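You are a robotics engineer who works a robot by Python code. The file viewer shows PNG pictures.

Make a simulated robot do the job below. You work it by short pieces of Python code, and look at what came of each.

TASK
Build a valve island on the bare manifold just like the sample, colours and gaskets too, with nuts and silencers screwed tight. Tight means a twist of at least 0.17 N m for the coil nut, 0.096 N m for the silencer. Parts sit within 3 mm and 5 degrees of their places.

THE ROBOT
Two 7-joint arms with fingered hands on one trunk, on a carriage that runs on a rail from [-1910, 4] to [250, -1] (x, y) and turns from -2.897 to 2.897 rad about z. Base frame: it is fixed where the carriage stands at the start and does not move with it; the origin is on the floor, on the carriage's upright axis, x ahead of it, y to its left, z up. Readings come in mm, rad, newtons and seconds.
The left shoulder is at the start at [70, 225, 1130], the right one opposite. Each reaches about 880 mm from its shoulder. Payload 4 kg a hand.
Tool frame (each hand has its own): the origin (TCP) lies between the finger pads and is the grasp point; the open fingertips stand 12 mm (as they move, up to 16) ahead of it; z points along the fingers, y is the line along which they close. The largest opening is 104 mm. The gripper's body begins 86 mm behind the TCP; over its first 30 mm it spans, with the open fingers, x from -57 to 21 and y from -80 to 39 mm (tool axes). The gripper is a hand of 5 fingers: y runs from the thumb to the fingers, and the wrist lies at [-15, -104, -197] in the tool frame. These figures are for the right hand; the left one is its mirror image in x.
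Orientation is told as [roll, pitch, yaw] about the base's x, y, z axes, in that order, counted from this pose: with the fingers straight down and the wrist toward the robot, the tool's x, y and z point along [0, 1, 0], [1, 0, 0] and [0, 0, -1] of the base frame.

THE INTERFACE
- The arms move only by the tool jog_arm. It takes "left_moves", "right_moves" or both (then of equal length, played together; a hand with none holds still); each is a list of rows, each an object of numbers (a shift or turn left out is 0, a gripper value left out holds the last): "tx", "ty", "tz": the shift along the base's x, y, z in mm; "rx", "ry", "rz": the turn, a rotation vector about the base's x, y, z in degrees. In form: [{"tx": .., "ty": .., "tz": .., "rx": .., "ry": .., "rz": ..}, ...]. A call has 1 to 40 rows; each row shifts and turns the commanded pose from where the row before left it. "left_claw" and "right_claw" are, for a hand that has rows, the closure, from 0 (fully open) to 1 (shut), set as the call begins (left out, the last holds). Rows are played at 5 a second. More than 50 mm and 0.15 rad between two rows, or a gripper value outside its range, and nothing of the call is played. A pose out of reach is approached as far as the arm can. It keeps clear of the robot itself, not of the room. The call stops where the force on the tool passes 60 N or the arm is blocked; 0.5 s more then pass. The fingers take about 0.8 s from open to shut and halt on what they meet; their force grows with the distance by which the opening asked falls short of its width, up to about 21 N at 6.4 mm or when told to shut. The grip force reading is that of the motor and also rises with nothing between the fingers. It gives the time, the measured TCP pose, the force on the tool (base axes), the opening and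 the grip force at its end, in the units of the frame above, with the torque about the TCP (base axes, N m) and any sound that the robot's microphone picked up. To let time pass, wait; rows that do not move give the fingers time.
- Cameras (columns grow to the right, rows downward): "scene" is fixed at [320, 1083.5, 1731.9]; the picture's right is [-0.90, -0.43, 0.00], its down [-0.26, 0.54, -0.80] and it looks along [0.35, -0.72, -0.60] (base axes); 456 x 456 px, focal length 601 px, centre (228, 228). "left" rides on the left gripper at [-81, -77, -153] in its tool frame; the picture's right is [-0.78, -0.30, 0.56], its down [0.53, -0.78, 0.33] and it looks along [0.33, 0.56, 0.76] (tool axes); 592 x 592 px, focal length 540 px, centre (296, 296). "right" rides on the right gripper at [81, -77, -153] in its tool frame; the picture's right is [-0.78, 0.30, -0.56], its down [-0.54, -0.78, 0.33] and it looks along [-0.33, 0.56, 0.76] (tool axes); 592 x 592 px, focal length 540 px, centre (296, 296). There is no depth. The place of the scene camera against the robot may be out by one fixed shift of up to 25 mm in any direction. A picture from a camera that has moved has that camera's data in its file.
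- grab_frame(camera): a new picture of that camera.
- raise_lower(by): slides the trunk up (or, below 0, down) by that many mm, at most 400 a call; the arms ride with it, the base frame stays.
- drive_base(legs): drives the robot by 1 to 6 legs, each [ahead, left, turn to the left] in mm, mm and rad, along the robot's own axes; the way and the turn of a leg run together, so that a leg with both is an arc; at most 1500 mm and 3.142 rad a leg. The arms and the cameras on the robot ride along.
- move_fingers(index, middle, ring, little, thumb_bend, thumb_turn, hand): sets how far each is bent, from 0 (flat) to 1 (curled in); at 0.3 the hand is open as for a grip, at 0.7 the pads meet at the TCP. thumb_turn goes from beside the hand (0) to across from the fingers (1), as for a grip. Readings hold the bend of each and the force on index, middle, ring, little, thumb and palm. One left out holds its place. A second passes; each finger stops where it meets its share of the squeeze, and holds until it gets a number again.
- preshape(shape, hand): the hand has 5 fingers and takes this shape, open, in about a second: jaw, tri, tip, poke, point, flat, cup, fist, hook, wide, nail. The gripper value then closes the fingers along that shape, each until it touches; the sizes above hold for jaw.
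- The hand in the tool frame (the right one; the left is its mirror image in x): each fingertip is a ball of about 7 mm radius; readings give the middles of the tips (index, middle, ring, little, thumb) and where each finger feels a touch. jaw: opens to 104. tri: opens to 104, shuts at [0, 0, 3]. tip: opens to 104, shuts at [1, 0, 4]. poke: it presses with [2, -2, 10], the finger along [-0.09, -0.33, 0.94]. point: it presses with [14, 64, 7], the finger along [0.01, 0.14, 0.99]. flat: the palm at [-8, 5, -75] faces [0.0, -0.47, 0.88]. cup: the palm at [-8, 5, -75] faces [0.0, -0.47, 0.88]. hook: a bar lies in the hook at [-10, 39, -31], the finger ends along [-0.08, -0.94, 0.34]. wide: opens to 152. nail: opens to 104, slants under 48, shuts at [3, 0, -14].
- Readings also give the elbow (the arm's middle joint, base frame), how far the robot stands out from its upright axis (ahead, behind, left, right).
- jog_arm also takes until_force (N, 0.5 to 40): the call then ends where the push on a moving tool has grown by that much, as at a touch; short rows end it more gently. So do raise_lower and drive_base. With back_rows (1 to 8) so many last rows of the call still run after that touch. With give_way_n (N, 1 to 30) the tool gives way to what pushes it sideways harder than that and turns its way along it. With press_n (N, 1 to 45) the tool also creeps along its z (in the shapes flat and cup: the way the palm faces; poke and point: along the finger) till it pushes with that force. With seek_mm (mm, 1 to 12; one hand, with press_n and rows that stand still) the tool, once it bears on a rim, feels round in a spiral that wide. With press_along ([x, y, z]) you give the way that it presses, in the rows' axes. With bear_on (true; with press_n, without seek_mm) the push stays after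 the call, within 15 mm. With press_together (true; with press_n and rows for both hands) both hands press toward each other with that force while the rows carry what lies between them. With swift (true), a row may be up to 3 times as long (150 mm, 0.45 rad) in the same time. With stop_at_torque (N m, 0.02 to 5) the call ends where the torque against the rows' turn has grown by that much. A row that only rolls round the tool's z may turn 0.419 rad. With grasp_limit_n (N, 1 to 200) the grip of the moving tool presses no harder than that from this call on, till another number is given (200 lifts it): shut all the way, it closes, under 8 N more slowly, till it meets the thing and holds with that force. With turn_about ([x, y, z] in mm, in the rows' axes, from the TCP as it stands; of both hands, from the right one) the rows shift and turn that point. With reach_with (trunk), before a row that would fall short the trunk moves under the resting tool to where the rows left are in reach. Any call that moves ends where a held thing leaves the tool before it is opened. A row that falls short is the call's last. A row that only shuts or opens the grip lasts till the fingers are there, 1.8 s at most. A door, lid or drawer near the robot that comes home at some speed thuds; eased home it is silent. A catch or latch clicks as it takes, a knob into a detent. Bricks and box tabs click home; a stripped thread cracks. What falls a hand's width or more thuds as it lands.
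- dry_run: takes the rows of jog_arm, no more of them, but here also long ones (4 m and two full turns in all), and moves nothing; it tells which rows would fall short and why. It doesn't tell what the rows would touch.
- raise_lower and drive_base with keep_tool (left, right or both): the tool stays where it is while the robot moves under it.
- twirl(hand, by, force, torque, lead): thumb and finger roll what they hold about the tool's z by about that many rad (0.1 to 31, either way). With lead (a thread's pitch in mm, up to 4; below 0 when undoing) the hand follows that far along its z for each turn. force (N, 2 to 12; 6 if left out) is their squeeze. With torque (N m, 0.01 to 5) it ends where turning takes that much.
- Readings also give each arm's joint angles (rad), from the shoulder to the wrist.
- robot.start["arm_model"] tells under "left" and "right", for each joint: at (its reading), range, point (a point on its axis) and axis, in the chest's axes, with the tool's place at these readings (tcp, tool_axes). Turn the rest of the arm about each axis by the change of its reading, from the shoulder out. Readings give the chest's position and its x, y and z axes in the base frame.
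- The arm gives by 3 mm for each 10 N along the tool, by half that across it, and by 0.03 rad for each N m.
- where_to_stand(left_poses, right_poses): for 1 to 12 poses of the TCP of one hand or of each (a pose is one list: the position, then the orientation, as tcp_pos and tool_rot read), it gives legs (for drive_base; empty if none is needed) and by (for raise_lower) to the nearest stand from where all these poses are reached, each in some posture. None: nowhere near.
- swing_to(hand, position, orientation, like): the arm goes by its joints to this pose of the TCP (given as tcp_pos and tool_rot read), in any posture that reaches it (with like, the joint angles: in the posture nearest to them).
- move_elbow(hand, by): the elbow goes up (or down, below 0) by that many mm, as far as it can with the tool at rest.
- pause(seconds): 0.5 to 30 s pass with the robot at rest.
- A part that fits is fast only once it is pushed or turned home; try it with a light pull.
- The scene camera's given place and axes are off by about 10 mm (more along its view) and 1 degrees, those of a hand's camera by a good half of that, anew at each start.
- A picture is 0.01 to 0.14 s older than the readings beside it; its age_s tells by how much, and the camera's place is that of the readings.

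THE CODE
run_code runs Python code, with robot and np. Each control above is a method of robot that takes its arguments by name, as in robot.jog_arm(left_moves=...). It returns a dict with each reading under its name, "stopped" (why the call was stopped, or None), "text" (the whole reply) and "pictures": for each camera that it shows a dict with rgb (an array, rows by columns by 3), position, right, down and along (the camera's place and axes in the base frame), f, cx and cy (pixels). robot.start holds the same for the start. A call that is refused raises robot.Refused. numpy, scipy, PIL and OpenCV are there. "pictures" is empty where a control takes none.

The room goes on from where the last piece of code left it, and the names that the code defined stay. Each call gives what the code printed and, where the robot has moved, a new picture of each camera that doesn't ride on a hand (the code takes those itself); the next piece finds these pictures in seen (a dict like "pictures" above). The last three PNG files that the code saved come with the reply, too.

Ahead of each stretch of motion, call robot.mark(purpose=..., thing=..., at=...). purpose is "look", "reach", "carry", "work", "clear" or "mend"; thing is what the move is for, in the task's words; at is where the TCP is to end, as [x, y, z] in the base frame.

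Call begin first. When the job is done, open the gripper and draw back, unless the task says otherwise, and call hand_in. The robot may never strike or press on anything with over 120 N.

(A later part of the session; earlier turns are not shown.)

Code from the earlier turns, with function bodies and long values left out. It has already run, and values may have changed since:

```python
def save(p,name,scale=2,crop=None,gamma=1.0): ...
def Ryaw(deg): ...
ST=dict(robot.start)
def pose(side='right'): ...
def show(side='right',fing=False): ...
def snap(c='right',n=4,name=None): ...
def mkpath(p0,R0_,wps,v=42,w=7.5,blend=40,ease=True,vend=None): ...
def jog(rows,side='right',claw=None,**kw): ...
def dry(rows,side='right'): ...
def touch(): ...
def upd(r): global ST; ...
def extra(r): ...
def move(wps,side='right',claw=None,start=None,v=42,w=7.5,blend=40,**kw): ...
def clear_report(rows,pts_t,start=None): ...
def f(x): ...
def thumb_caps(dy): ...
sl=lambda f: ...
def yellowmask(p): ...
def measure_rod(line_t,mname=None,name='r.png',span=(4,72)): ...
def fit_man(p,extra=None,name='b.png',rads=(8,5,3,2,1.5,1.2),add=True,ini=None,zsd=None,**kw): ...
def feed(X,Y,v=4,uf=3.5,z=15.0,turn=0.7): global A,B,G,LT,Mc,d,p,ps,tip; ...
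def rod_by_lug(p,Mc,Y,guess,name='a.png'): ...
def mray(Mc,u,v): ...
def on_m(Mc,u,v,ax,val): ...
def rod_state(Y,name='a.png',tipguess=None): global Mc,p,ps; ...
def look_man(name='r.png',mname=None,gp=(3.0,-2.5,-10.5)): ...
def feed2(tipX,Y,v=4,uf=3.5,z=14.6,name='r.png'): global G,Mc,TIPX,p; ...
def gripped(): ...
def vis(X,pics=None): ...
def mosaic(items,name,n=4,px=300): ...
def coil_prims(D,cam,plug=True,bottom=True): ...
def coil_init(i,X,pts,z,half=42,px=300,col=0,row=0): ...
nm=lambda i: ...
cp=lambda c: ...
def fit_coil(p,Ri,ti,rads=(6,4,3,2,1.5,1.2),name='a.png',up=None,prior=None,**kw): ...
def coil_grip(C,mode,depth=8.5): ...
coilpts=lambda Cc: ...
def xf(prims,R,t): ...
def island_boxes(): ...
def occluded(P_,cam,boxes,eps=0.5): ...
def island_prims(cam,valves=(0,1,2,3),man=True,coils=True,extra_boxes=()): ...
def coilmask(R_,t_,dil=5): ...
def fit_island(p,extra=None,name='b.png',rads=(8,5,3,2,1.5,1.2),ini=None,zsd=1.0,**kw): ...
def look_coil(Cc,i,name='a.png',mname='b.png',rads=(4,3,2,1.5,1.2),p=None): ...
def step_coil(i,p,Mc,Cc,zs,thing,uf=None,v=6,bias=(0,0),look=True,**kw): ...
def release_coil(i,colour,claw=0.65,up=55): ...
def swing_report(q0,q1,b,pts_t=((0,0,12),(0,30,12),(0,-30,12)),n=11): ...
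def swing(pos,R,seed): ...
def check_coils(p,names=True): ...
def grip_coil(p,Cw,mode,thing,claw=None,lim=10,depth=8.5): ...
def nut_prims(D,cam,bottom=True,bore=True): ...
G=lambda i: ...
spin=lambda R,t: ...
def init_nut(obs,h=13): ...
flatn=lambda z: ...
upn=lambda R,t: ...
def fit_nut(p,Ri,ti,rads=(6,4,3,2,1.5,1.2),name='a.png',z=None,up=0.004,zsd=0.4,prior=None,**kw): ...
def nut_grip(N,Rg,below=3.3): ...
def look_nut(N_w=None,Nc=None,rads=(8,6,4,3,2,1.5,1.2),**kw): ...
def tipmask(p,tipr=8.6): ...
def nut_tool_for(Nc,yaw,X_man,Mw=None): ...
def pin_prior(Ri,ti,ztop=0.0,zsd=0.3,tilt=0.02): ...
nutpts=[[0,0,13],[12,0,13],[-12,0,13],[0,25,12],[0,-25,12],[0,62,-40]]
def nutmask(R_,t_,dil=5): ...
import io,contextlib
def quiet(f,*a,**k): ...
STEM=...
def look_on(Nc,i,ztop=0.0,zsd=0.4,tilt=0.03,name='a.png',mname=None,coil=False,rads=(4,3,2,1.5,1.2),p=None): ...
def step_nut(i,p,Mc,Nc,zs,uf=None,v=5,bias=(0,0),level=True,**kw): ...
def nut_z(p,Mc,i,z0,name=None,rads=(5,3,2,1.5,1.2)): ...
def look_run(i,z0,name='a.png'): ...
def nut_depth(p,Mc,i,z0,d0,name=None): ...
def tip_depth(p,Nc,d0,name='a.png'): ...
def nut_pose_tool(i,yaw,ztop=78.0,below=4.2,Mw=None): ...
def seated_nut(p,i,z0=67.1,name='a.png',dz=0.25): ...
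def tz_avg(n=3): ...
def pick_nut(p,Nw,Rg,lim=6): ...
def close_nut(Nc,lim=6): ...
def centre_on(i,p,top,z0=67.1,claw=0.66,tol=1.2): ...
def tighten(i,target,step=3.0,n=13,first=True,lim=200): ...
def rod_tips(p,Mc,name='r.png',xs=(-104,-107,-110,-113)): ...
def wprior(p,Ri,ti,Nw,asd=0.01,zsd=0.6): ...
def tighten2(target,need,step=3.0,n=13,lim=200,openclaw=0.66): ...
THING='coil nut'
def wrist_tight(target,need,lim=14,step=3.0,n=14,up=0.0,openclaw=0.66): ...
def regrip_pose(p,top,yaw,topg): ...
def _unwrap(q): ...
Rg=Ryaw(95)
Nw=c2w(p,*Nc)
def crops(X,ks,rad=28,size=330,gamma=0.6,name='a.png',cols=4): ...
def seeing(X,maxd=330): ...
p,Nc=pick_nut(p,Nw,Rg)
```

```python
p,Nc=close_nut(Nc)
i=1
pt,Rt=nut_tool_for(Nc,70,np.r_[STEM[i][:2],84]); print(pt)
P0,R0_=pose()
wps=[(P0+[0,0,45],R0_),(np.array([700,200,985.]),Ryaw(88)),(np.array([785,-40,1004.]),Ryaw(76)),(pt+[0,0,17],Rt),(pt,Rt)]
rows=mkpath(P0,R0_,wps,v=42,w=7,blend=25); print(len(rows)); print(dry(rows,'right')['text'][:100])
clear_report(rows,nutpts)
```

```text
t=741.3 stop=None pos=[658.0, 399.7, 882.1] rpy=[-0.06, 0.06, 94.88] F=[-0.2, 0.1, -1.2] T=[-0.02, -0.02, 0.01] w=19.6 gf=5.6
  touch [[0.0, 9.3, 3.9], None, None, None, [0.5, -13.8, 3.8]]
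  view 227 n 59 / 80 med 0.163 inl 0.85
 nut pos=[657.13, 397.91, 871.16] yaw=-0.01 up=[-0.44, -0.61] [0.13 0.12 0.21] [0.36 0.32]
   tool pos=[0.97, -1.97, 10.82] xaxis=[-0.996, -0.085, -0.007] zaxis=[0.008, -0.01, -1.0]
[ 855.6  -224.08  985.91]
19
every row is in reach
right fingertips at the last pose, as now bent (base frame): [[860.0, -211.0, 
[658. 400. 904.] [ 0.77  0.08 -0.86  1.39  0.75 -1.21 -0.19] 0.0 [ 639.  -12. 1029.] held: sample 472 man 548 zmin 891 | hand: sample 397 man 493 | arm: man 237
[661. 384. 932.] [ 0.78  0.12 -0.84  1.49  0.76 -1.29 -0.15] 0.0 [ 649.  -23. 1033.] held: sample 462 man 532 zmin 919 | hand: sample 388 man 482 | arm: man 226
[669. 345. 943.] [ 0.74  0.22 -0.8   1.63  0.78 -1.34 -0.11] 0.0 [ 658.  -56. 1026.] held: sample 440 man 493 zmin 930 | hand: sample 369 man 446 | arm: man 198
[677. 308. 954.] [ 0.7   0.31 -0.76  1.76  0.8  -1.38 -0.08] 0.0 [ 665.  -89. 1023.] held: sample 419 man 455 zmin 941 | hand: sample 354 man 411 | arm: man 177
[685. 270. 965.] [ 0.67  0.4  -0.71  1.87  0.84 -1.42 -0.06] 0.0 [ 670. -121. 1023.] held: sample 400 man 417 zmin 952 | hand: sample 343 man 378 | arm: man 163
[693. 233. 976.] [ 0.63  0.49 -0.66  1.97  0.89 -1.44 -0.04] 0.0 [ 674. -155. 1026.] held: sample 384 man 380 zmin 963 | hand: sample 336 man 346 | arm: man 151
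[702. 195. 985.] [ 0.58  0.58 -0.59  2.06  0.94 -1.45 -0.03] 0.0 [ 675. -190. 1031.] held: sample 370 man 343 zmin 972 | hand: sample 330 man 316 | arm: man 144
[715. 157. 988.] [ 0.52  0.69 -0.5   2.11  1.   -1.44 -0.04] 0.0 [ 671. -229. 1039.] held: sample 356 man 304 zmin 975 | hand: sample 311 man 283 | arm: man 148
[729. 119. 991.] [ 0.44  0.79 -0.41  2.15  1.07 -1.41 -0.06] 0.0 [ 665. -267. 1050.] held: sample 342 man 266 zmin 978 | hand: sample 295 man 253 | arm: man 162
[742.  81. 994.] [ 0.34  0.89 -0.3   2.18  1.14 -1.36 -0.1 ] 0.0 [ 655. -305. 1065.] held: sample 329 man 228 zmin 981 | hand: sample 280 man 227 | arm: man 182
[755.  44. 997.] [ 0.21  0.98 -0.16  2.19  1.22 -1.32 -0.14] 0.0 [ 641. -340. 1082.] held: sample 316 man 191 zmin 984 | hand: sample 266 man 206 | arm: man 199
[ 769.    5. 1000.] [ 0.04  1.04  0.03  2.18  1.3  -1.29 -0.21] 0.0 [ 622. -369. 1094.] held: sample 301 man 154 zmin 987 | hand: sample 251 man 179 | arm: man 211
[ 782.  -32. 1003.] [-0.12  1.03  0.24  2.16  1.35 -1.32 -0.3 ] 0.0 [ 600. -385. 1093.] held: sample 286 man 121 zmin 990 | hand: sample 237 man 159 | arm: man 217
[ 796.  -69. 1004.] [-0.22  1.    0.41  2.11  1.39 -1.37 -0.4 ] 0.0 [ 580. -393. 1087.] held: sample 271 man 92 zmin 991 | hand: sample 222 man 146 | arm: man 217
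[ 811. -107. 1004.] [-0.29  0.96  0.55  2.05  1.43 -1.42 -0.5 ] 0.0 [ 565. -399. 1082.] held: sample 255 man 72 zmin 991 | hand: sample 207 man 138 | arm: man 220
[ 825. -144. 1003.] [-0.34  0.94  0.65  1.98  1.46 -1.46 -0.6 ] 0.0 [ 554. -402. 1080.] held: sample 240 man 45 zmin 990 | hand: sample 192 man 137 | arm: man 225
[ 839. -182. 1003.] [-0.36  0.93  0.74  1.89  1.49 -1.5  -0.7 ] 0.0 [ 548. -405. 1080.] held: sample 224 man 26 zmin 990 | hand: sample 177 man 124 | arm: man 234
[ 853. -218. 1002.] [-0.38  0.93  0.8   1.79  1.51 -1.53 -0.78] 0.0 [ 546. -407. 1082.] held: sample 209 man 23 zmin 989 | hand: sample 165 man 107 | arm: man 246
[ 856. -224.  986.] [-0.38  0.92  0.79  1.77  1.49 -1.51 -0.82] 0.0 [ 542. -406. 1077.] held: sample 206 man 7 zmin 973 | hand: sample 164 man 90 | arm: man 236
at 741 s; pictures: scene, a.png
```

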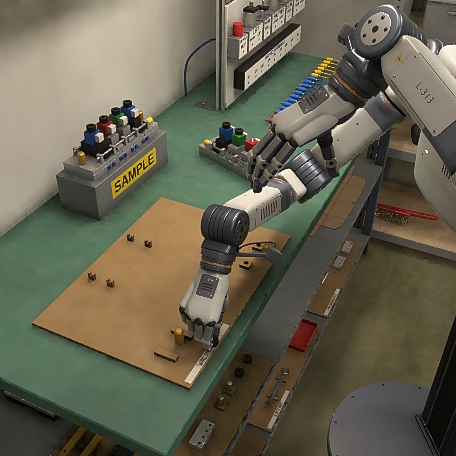

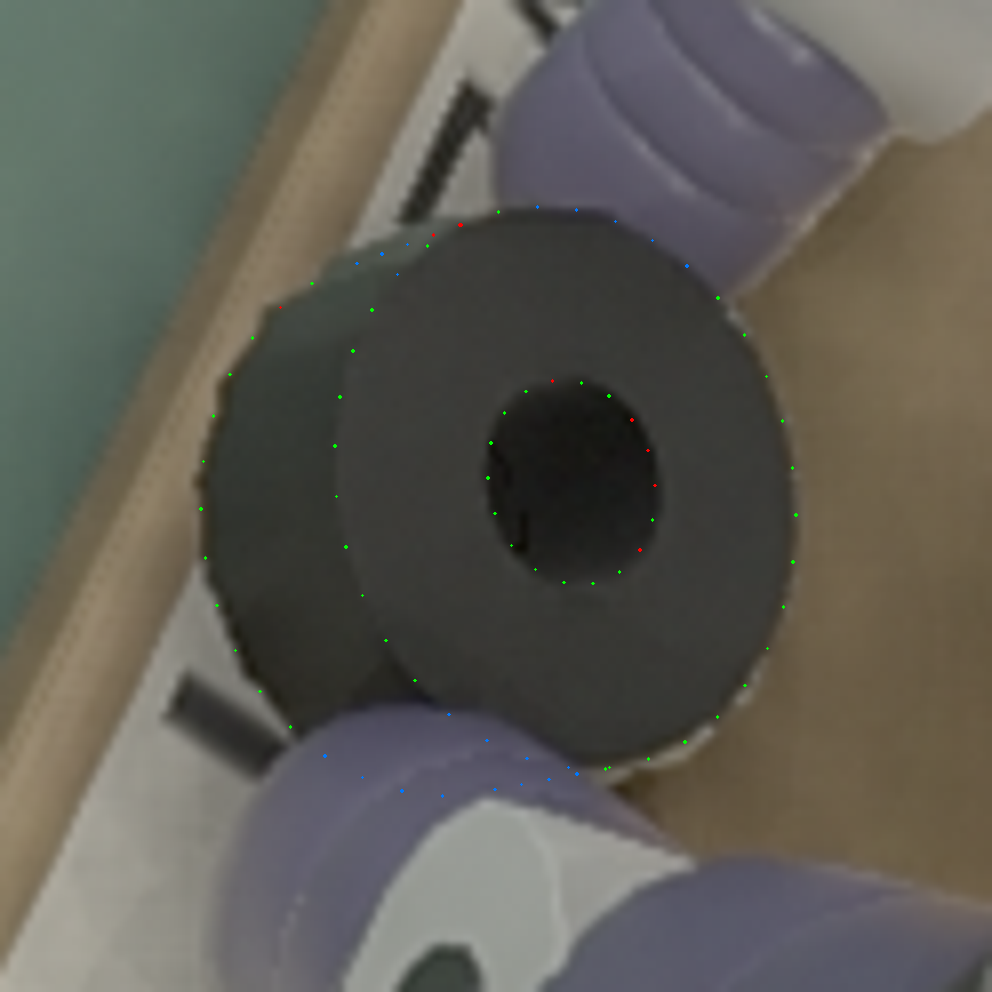

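```python
pt,Rt=nut_tool_for(Nc,88,np.r_[STEM[i][:2],85])
wps=[(P0+[0,0,45],R0_),(np.array([700,200,985.]),Ryaw(92)),(np.array([785,-40,1004.]),Ryaw(90)),(pt+[0,0,17],Rt),(pt,Rt)]
rows=mkpath(P0,R0_,wps,v=42,w=7,blend=25); d=dry(rows,'right')['text']; print(d[:60])
s=io.StringIO()
with contextlib.redirect_stdout(s): clear_report(rows,nutpts)
print('\n'.join(s.getvalue().split('\n')[-9:]))
```

```text
every row is in reach
right fingertips at the last pose, as 
[ 769.    6. 1000.] [ 0.12  1.06 -0.03  2.1   1.45 -1.32 -0.45] 0.0 [ 633. -363. 1100.] held: sample 302 man 154 zmin 987 | hand: sample 260 man 187 | arm: man 206
[ 782.  -31. 1003.] [-0.03  1.07  0.16  2.07  1.52 -1.35 -0.56] 0.0 [ 615. -382. 1105.] held: sample 289 man 121 zmin 990 | hand: sample 246 man 168 | arm: man 212
[ 796.  -68. 1004.] [-0.15  1.05  0.33  2.02  1.56 -1.41 -0.67] 0.0 [ 598. -391. 1101.] held: sample 275 man 92 zmin 991 | hand: sample 232 man 151 | arm: man 213
[ 810. -106. 1004.] [-0.22  1.03  0.46  1.95  1.59 -1.47 -0.77] 0.0 [ 585. -397. 1097.] held: sample 261 man 73 zmin 991 | hand: sample 217 man 140 | arm: man 217
[ 825. -144. 1004.] [-0.27  1.02  0.57  1.87  1.62 -1.53 -0.87] 0.0 [ 576. -402. 1096.] held: sample 246 man 46 zmin 991 | hand: sample 202 man 138 | arm: man 224
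[ 839. -181. 1004.] [-0.3   1.01  0.65  1.77  1.64 -1.59 -0.97] 0.0 [ 572. -405. 1097.] held: sample 233 man 27 zmin 991 | hand: sample 188 man 134 | arm: man 234
[ 853. -218. 1003.] [-0.31  1.02  0.7   1.67  1.65 -1.63 -1.07] 0.0 [ 571. -408. 1101.] held: sample 225 man 24 zmin 990 | hand: sample 174 man 115 | arm: man 245
[ 855. -224.  987.] [-0.32  1.01  0.69  1.64  1.63 -1.62 -1.11] 0.0 [ 568. -407. 1097.] held: sample 224 man 8 zmin 974 | hand: sample 172 man 99 | arm: man 234
at 741 s; pictures: scene
```

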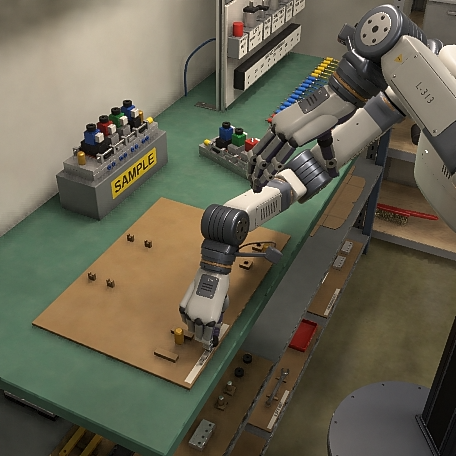

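```python
robot.mark(purpose='carry',thing='coil nut',at=[float(v) for v in pt])
move(wps,v=42,w=7,blend=25); touch()
p,Nc,Mc=look_on(Nc,i,mname='b.png',coil=True)
```

```text
t=745.6 stop=None pos=[857.0, -224.9, 985.1] rpy=[-0.17, -0.34, 88.01] F=[0.1, 0.2, -0.4] T=[-0.04, 0.02, -0.02] w=19.6 gf=5.6
   q [-0.377, 1.051, 0.691, 1.625, 1.691, -1.566, -1.129] elbow [570.1, -417.8, 1108.4] miss [ 1.94 -1.24 -1.81]
  touch [[-0.2, 10.0, 3.9], None, None, None, [0.4, -13.4, 2.6]]
  view 228 n 59 / 80 med 0.231 inl 0.76
 nut pos=[856.52, -227.4, 974.77] yaw=-6.83 up=[-0.35, -0.62] [0.15 0.16 0.26] [0.39 0.32]
   tool pos=[0.93, -2.15, 10.65] xaxis=[-0.996, -0.085, -0.004] zaxis=[0.005, -0.005, -1.0]
 manifold pos=[878.3, -234.62, 890.05] yaw=-20.10 up=[-0.22, 0.02]
 nut in manifold pos=[-22.63, -0.62, 84.81] yaw=13.27 up=[0.1, -0.64] off stem [ 2.77 -0.52  9.41]
  view 228 n 126 / 151 med 0.212 inl 0.81
 island pos=[878.3, -234.62, 890.05] yaw=-20.10 up=[-0.22, 0.02] [0.02 0.06 0.16] [0.11 0.08 0.03]
 coil 0 blue pos=[-74.77, 0.43, 34.77] yaw=-90.15 up=[0.15, -0.78] n 72 inl 0.79 sdyaw 0.12
 coil 1 red pos=[-25.67, 1.41, 33.54] yaw=-89.01 up=[0.16, -0.72] n 75 inl 0.77 sdyaw 0.11
 coil 2 green pos=[23.56, 0.33, 34.1] yaw=-85.86 up=[0.06, -0.16] n 24 inl 0.58 sdyaw 0.28
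 coil 3 not visible 0
at 746 s; pictures: scene, a.png, b.png
```

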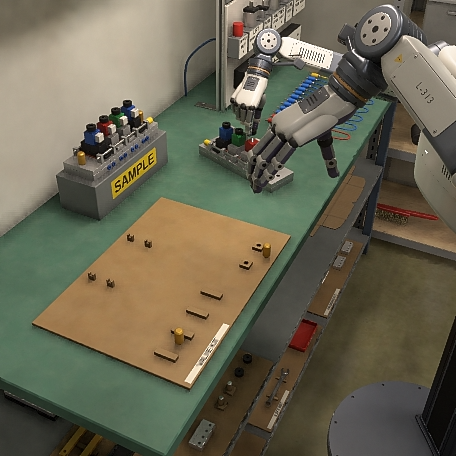

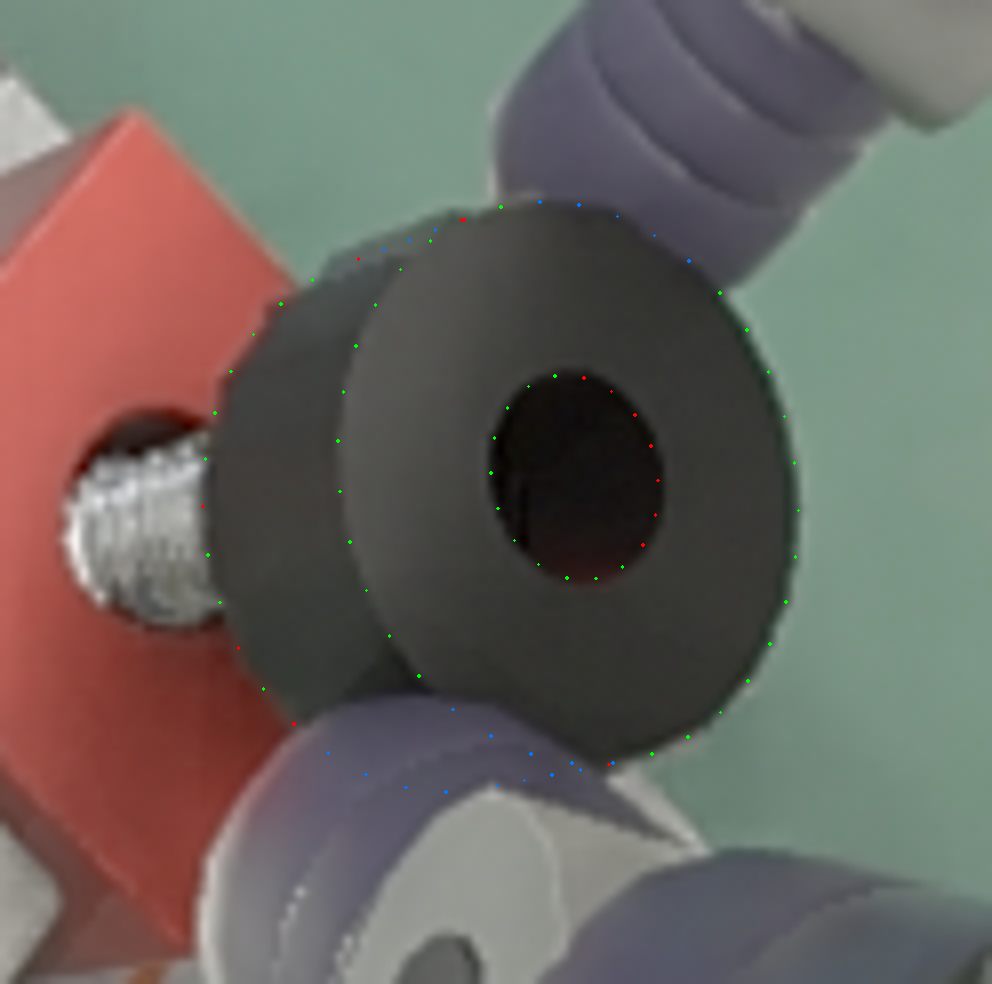

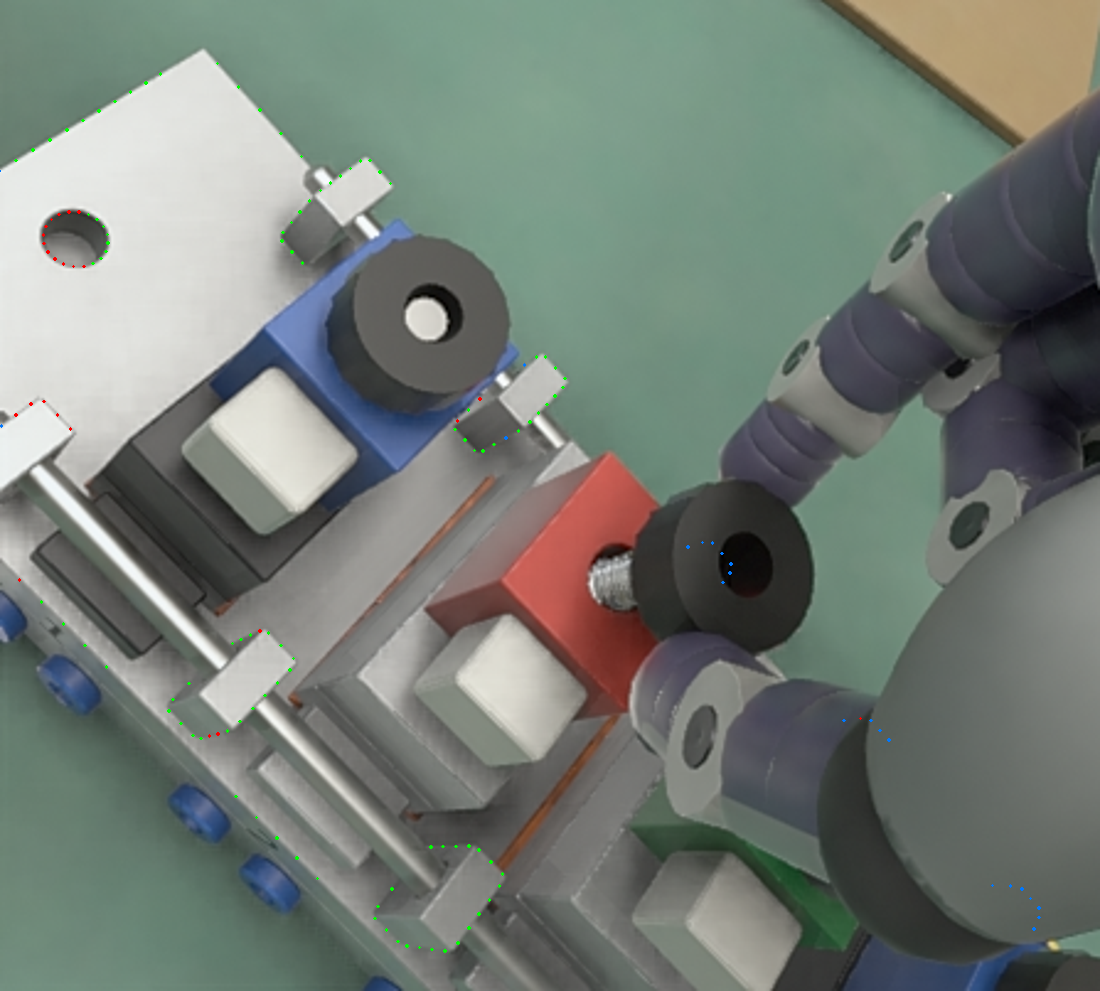

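```python
step_nut(i,p,Mc,Nc,[82,80],level=False)
p,Nc,Mc=look_on(Nc,i,ztop=-0.3)
```

```text
t=746.4 stop=None pos=[854.4, -223.4, 981.8] rpy=[-0.06, -0.23, 88.01] F=[-0.2, 0.3, -0.7] T=[0.02, -0.02, 0.04] w=19.6 gf=6.3
   q [-0.384, 1.04, 0.689, 1.641, 1.682, -1.559, -1.124] elbow [569.8, -417.9, 1108.5] miss [-0.7   0.51  1.19]
  touch [[-0.2, 10.1, 3.9], None, None, None, [0.0, -13.1, 2.9]]
  view 229 n 59 / 80 med 0.204 inl 0.8
 nut pos=[853.29, -225.08, 971.24] yaw=-6.82 up=[-0.21, -0.64] [0.15 0.15 0.25] [0.39 0.32]
   tool pos=[0.96, -2.13, 10.6] xaxis=[-0.996, -0.085, -0.002] zaxis=[0.003, -0.007, -1.0]
 manifold pos=[878.69, -234.84, 891.05] yaw=-20.08 up=[-0.17, -0.06]
 nut in manifold pos=[-27.01, 0.62, 80.25] yaw=13.27 up=[0.16, -0.55] off stem [-1.61  0.72  4.85]
at 746 s; pictures: scene, a.png
```

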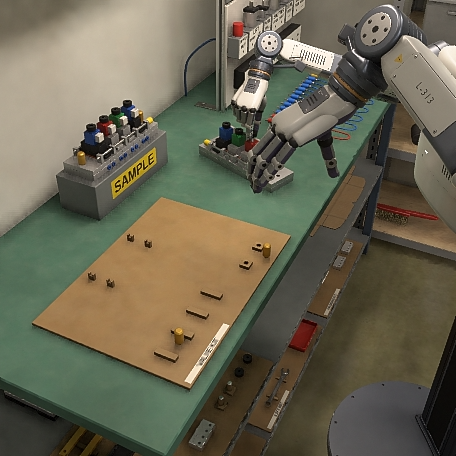

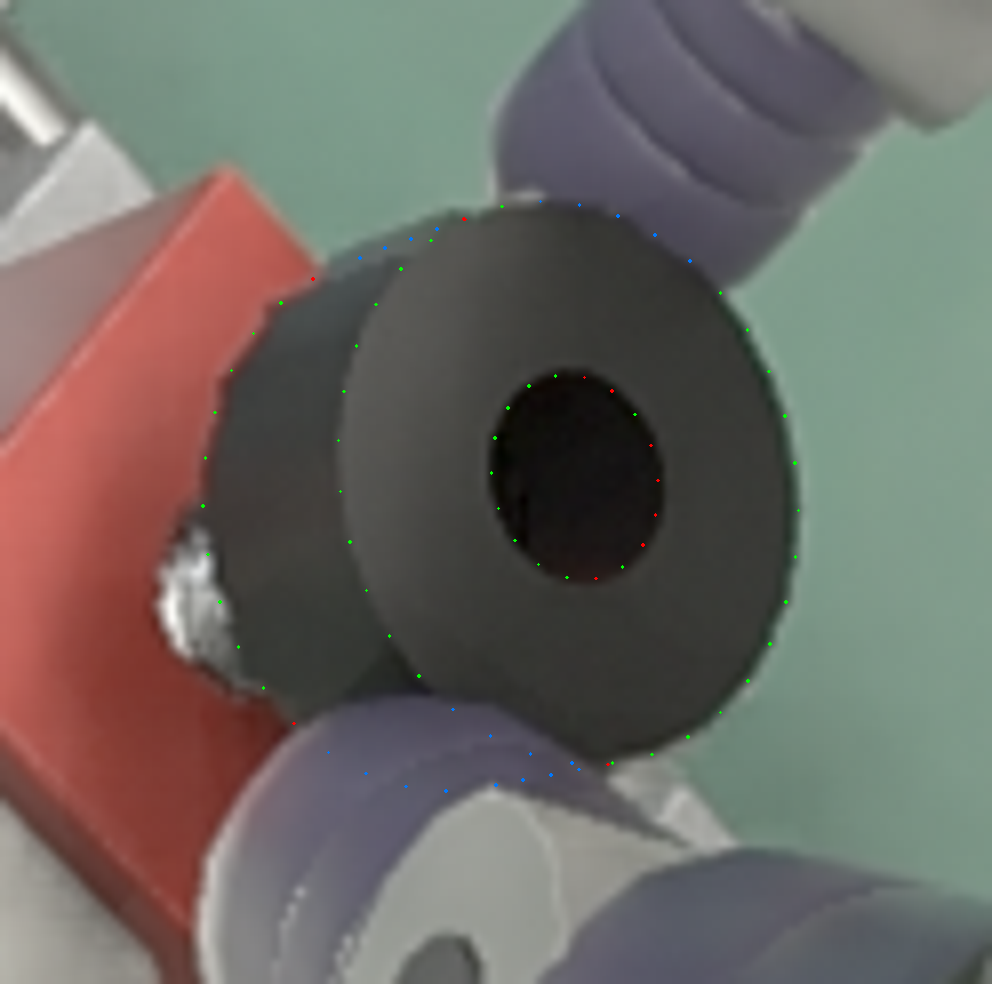

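```python
step_nut(i,p,Mc,Nc,[79.6,78,69.3],uf=3,v=2.5,level=False,bias=(-0.25,0.15))
p,Nc,Mc=look_on(Nc,i,name=None,zsd=0.8,ztop=-0.3)
tip_depth(p,Nc,6.7)
```

```text
t=748.1 stop=None pos=[853.1, -223.2, 971.1] rpy=[-0.17, -0.34, 88.01] F=[1.1, 0.7, 0.8] T=[-0.04, -0.03, 0.02] w=19.6 gf=6.3
   q [-0.398, 1.035, 0.675, 1.63, 1.682, -1.532, -1.147] elbow [562.0, -416.5, 1107.4] miss [-2.34  0.81  0.2 ]
  touch [[-0.2, 8.7, 4.0], None, None, None, [-0.6, -13.2, 2.8]]
  view 230 n 60 / 80 med 0.226 inl 0.85
 nut pos=[853.26, -225.07, 961.18] yaw=-6.80 up=[-1.32, 0.2] [0.16 0.17 0.29] [0.39 0.32]
   tool pos=[0.54, -1.94, 10.4] xaxis=[-0.996, -0.085, -0.021] zaxis=[0.021, 0.008, -1.0]
 manifold pos=[878.26, -233.95, 890.33] yaw=-20.08 up=[-0.25, -0.05]
 nut in manifold pos=[-26.26, -0.08, 70.95] yaw=13.28 up=[-1.09, -0.13] off stem [-0.86  0.02 -4.45]
  stem tip below nut top 6.74 [ 0.    0.05 -0.01  6.74]
at 748 s; pictures: scene, a.png
```

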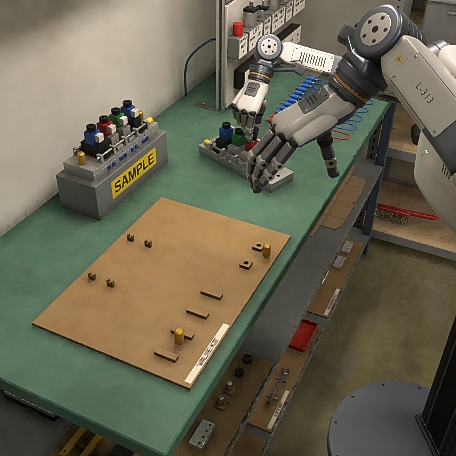

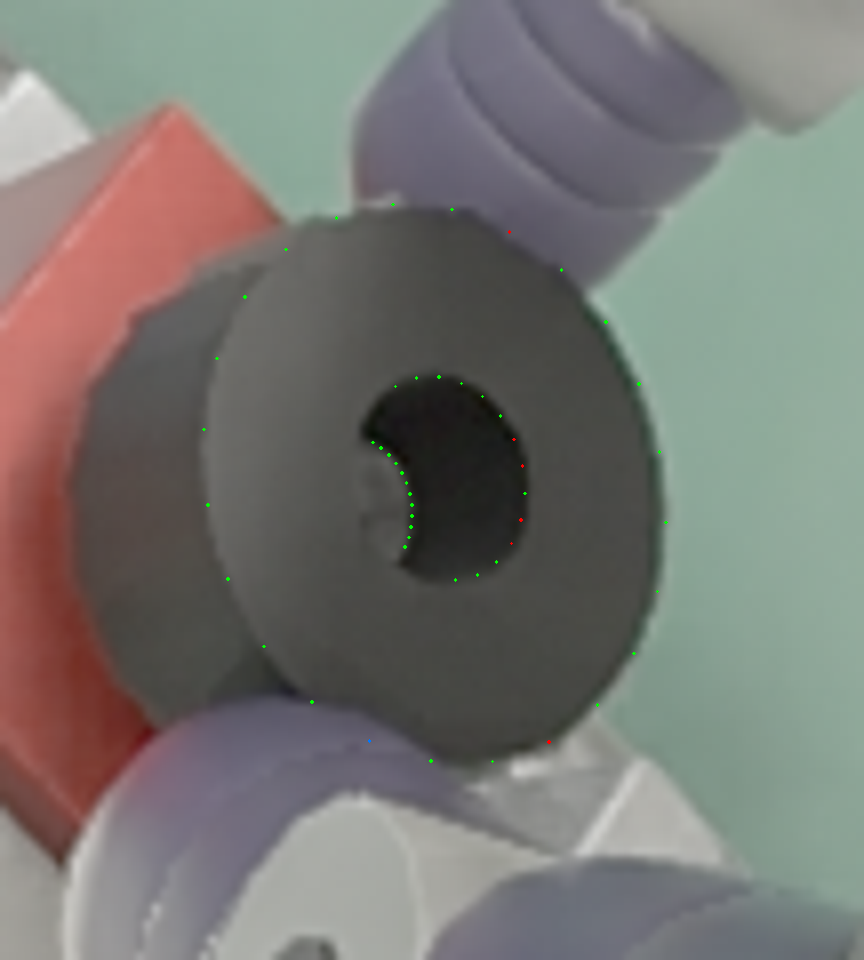

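```python
robot.mark(purpose='work',thing='coil nut',at=[float(v) for v in pose()[0]-[0,0,4]])
r=upd(robot.twirl(hand='right',by=19.5,force=6,lead=1.25)); show(fing=True); touch(); extra(r)
p=snap('right',5); p['mask']=tipmask(p); Mc,Nc,top=seated_nut(p,i,z0=67.2,name='b.png'); tip_depth(p,Nc,2.7)
```

```text
t=803.5 stop=it turns too hard, or the strokes slip, at about 0.16 N m pos=[852.5, -225.3, 967.4] rpy=[-0.17, -0.23, 88.01] F=[0.0, -0.3, -0.3] T=[0.01, 0.03, -0.02] w=29.5 gf=0.1
  tips=[[2.1, 19.8, 3.4], [-8.4, -2.7, -52.2], [-25.2, -4.9, -59.9], [-36.3, -7.5, -66.0], [-0.5, -22.9, 2.7]] ff=[0.0, 0.0, 0.0, 0.0, 0.0, 0.0] bend=[0.6, 0.96, 0.98, 0.99, 0.59, 1.0] q=[-0.396, 1.031, 0.667, 1.627, 1.679, -1.527, -1.152] elbow=[561.7, -418.6, 1106.8]
  touch None
  >> ['fingers rolled: 19.094', 'strokes: 28', 'stopped: it turns too hard, or the strokes slip, at about 0.16 N m']
  manifold pos=[877.48, -235.57, 891.05] yaw=-20.15 up=[-0.22, -0.05]
  nut off stem [ 0.49  0.35 67.18] top in tool [-0.98 -1.68 -0.76] inl 0.81
 coil 0 blue pos=[-74.67, 0.51, 34.78] yaw=-90.32 up=[-0.11, -0.9] n 71 inl 0.73 sdyaw 0.13
 coil 1 red pos=[-25.18, 1.65, 33.28] yaw=-90.28 up=[0.14, -0.69] n 71 inl 0.80 sdyaw 0.10
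 coil 2 green pos=[25.37, 0.65, 34.47] yaw=-89.07 up=[0.01, -0.03] n 16 inl 1.00 sdyaw 0.29
  stem tip below nut top 2.86 [ 0.1   0.16 -0.17  2.86]
at 803 s; pictures: scene, b.png, a.png
```

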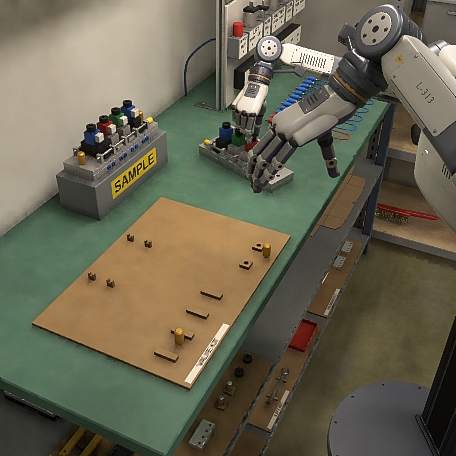

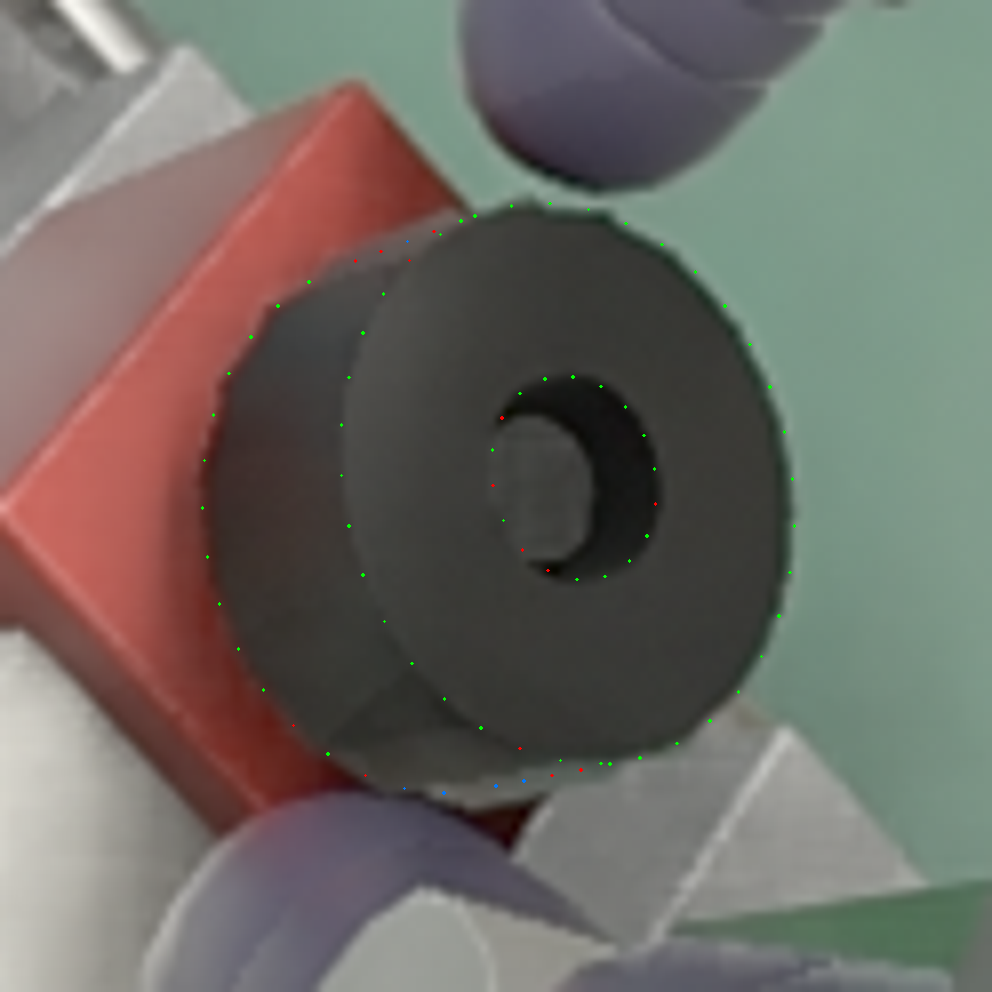

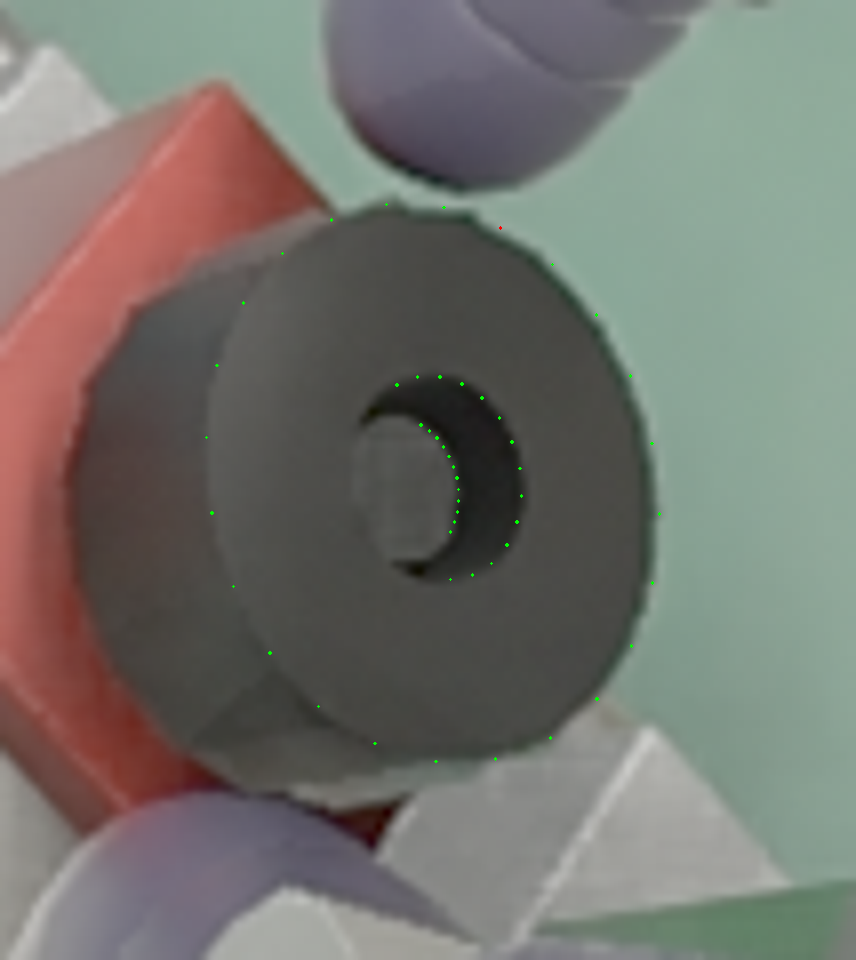

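```python
TOPG=np.array([0.2,-1.1,-2.3])
p,Mc,Nc,top=centre_on(i,p,top,z0=67.1,claw=0.68,tol=0.75)
r=jog([{}]*3,claw=1.0,grasp_limit_n=6); show(fing=True); touch()
p=snap('right',4); p['mask']=tipmask(p); Mc,Nc,top=seated_nut(p,i,z0=67.1,name='b.png')
```

```text
t=804.3 stop=None pos=[855.2, -226.2, 966.5] rpy=[-0.06, -0.34, 88.01] F=[-0.1, 0.4, 0.4] T=[-0.02, -0.02, 0.02] w=33.8 gf=0.1
  touch None
  manifold pos=[877.77, -234.93, 891.05] yaw=-20.04 up=[-0.14, -0.11]
  nut off stem [ 0.51  0.35 67.09] top in tool [ 0.41 -1.27 -2.27] inl 0.77
 coil 0 blue pos=[-74.68, 0.55, 34.79] yaw=-90.42 up=[-0.03, -0.85] n 71 inl 0.80 sdyaw 0.12
 coil 1 red pos=[-25.21, 1.59, 33.44] yaw=-90.47 up=[0.13, -0.62] n 71 inl 0.75 sdyaw 0.10
 coil 2 green pos=[25.25, 0.44, 34.86] yaw=-89.95 up=[0.18, 0.41] n 20 inl 0.80 sdyaw 0.29
t=806.3 stop=None pos=[854.8, -225.7, 966.5] rpy=[-0.11, -0.23, 88.18] F=[0.2, -0.9, 1.4] T=[0.01, 0.02, 0.04] w=18.0 gf=5.9
  tips=[[0.0, 15.5, 4.5], [-7.1, -3.1, -55.0], [-24.0, -6.8, -64.0], [-37.2, -7.3, -68.7], [-0.3, -18.3, 2.6]] ff=[5.4, 0.0, 0.0, 0.0, 6.4, 0.1] bend=[0.62, 0.99, 1.0, 1.0, 0.63, 1.0] q=[-0.393, 1.033, 0.66, 1.621, 1.679, -1.524, -1.157] elbow=[562.3, -416.2, 1104.3]
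  touch [[0.7, 11.2, 4.0], None, None, None, [0.9, -12.9, 2.8]]
  manifold pos=[877.74, -234.99, 891.1] yaw=-20.01 up=[-0.23, -0.04]
  nut off stem [ 0.1   0.58 67.09] top in tool [ 0.47 -1.4  -2.28] inl 0.83
 coil 0 blue pos=[-74.57, 0.56, 34.61] yaw=-90.39 up=[-0.1, -0.77] n 72 inl 0.81 sdyaw 0.11
 coil 1 red pos=[-25.38, 1.81, 33.09] yaw=-90.31 up=[-0.03, -0.14] n 69 inl 0.83 sdyaw 0.10
at 806 s; pictures: scene, a.png, b.png
```

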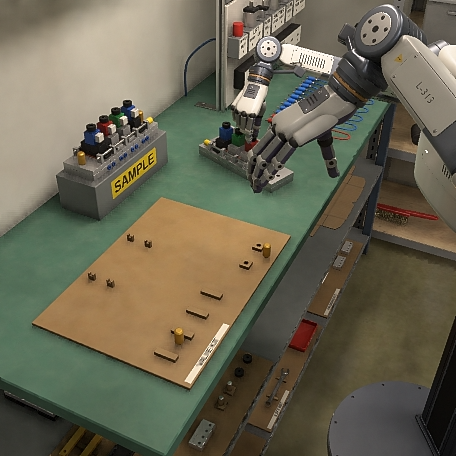

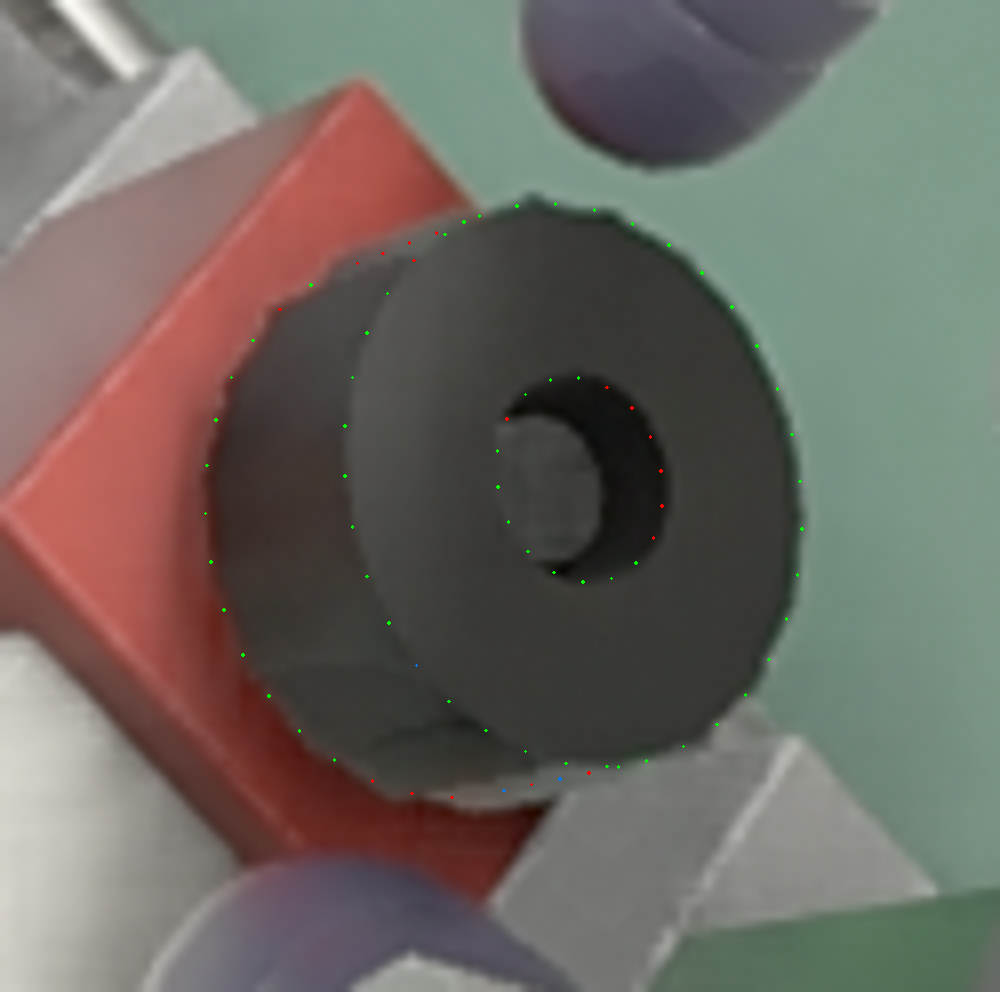

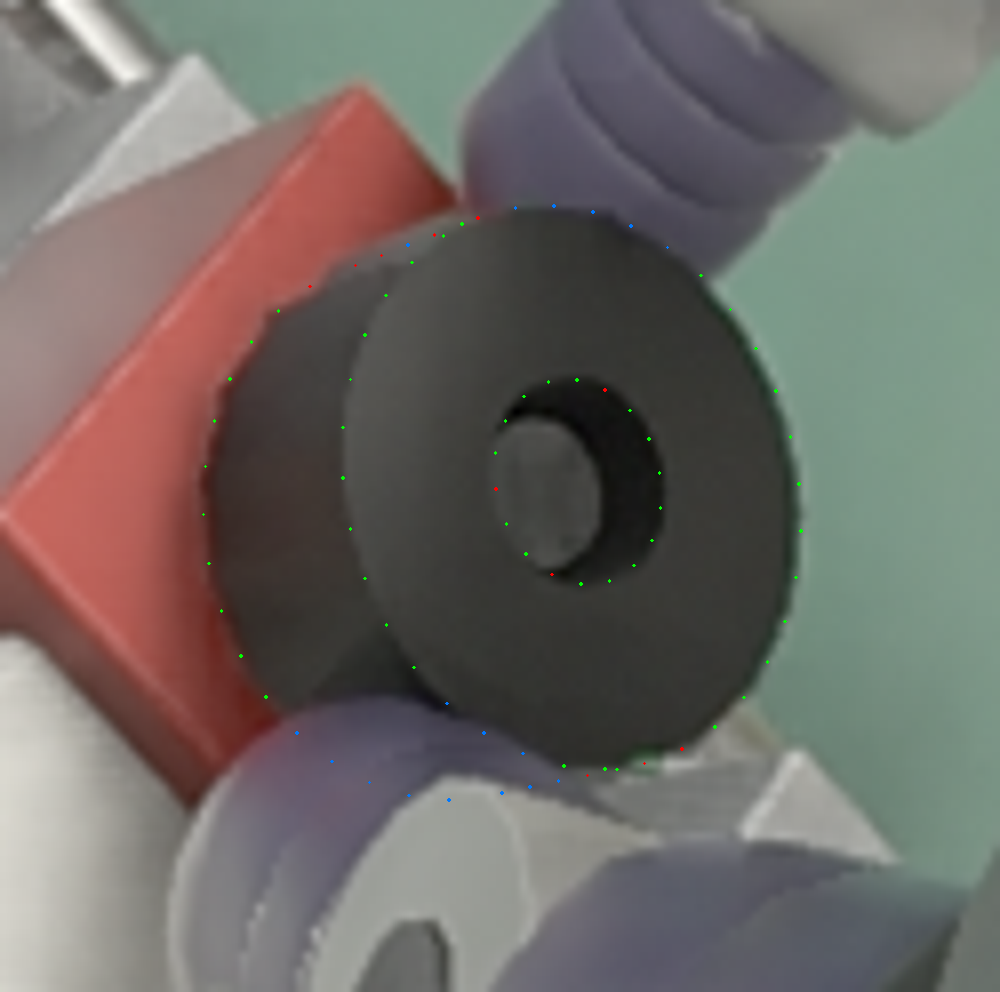

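```python
def wrist_tight(target,need,lim=14,step=3.0,n=14,up=0.0,openclaw=0.66,wmin=13.5,npause=1):
    robot.mark(purpose='work',thing=THING,at=[float(v) for v in pose()[0]])
    rows=[{'tz':up/2},{'tz':up/2}]+[{'rz':-step}]*n
    r=jog(rows,claw=1.0,grasp_limit_n=lim,stop_at_torque=target,until_force=7); show(fing=True); touch(); v=[ST['right_wrist_torque'][2]]
    if ST['right_gripper_width']<wmin or not gripped():
        robot.mark(purpose='mend',thing=THING,at=[float(v) for v in pose()[0]])
        r=jog([{}]*3,claw=openclaw); show(); touch(); print('SLIPPED'); return None
    for _ in range(npause):
        r=upd(robot.pause(seconds=0.5)); v.append(ST['right_wrist_torque'][2])
    print('  Tz',v,'F',ST.get('right_mean force'),'w',ST['right_gripper_width']); touch()
    if np.mean(v)>=need:
        robot.mark(purpose='clear',thing=THING,at=[float(v) for v in pose()[0]])
        r=jog([{}]*3,claw=openclaw); show(); touch(); return float(np.mean(v))
    return False
okk=wrist_tight(0.22,0.195,n=18,up=0.3); print(okk)
p=snap('right',5); p['mask']=tipmask(p); Mc,Nc,top=seated_nut(p,i,z0=67.0,name='b.png'); tip_depth(p,Nc,2.5,name=None); save(p,'a.png')
```

```text
t=812.7 stop=stopped in row 20 (right hand): the force on the tool changed by as much as was asked; the commanded pose now lies on the row's line, as far along as the tool got pos=[854.6, -220.8, 967.5] rpy=[0.0, -0.17, 36.55] F=[-1.4, 8.5, -0.1] T=[0.01, 0.04, 0.06] w=14.1 gf=13.9
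  tips=[[1.1, 10.8, 2.6], [-8.1, -2.0, -58.1], [-24.7, -3.4, -64.6], [-37.2, -5.4, -69.9], [6.2, -6.1, 0.6]] ff=[9.3, 0.1, 0.0, 0.1, 6.1, 0.0] bend=[0.68, 1.0, 1.0, 1.0, 0.66, 0.99] q=[-0.527, 0.817, 0.81, 1.993, 1.138, -1.281, -0.187] elbow=[495.9, -412.7, 1064.8]
  touch [[-2.1, 7.5, 3.1], None, None, None, [0.4, -4.5, 0.7]]
  Tz [0.06, 0.0] F [-0.92, 9.87, -0.07] w 9.1
  touch [[0.3, 4.9, 3.4], None, None, None, [0.7, 0.7, -0.2]]
False
  manifold pos=[878.02, -234.67, 890.74] yaw=-19.99 up=[-0.3, 0.05]
  nut off stem [-1.48 -1.44 67.  ] top in tool [-4.95 -6.64 -0.83] inl 0.60
 coil 0 blue pos=[-75.08, -0.04, 35.59] yaw=-90.12 up=[0.3, -0.03] n 69 inl 0.83 sdyaw 0.10
 coil 1 red pos=[-22.49, -0.79, 34.98] yaw=-93.19 up=[-0.1, -0.5] n 30 inl 0.73 sdyaw 0.39
  stem tip below nut top 0.97 [-0.1   0.09  0.04  0.97]
at 813 s; pictures: scene, b.png, a.png
```

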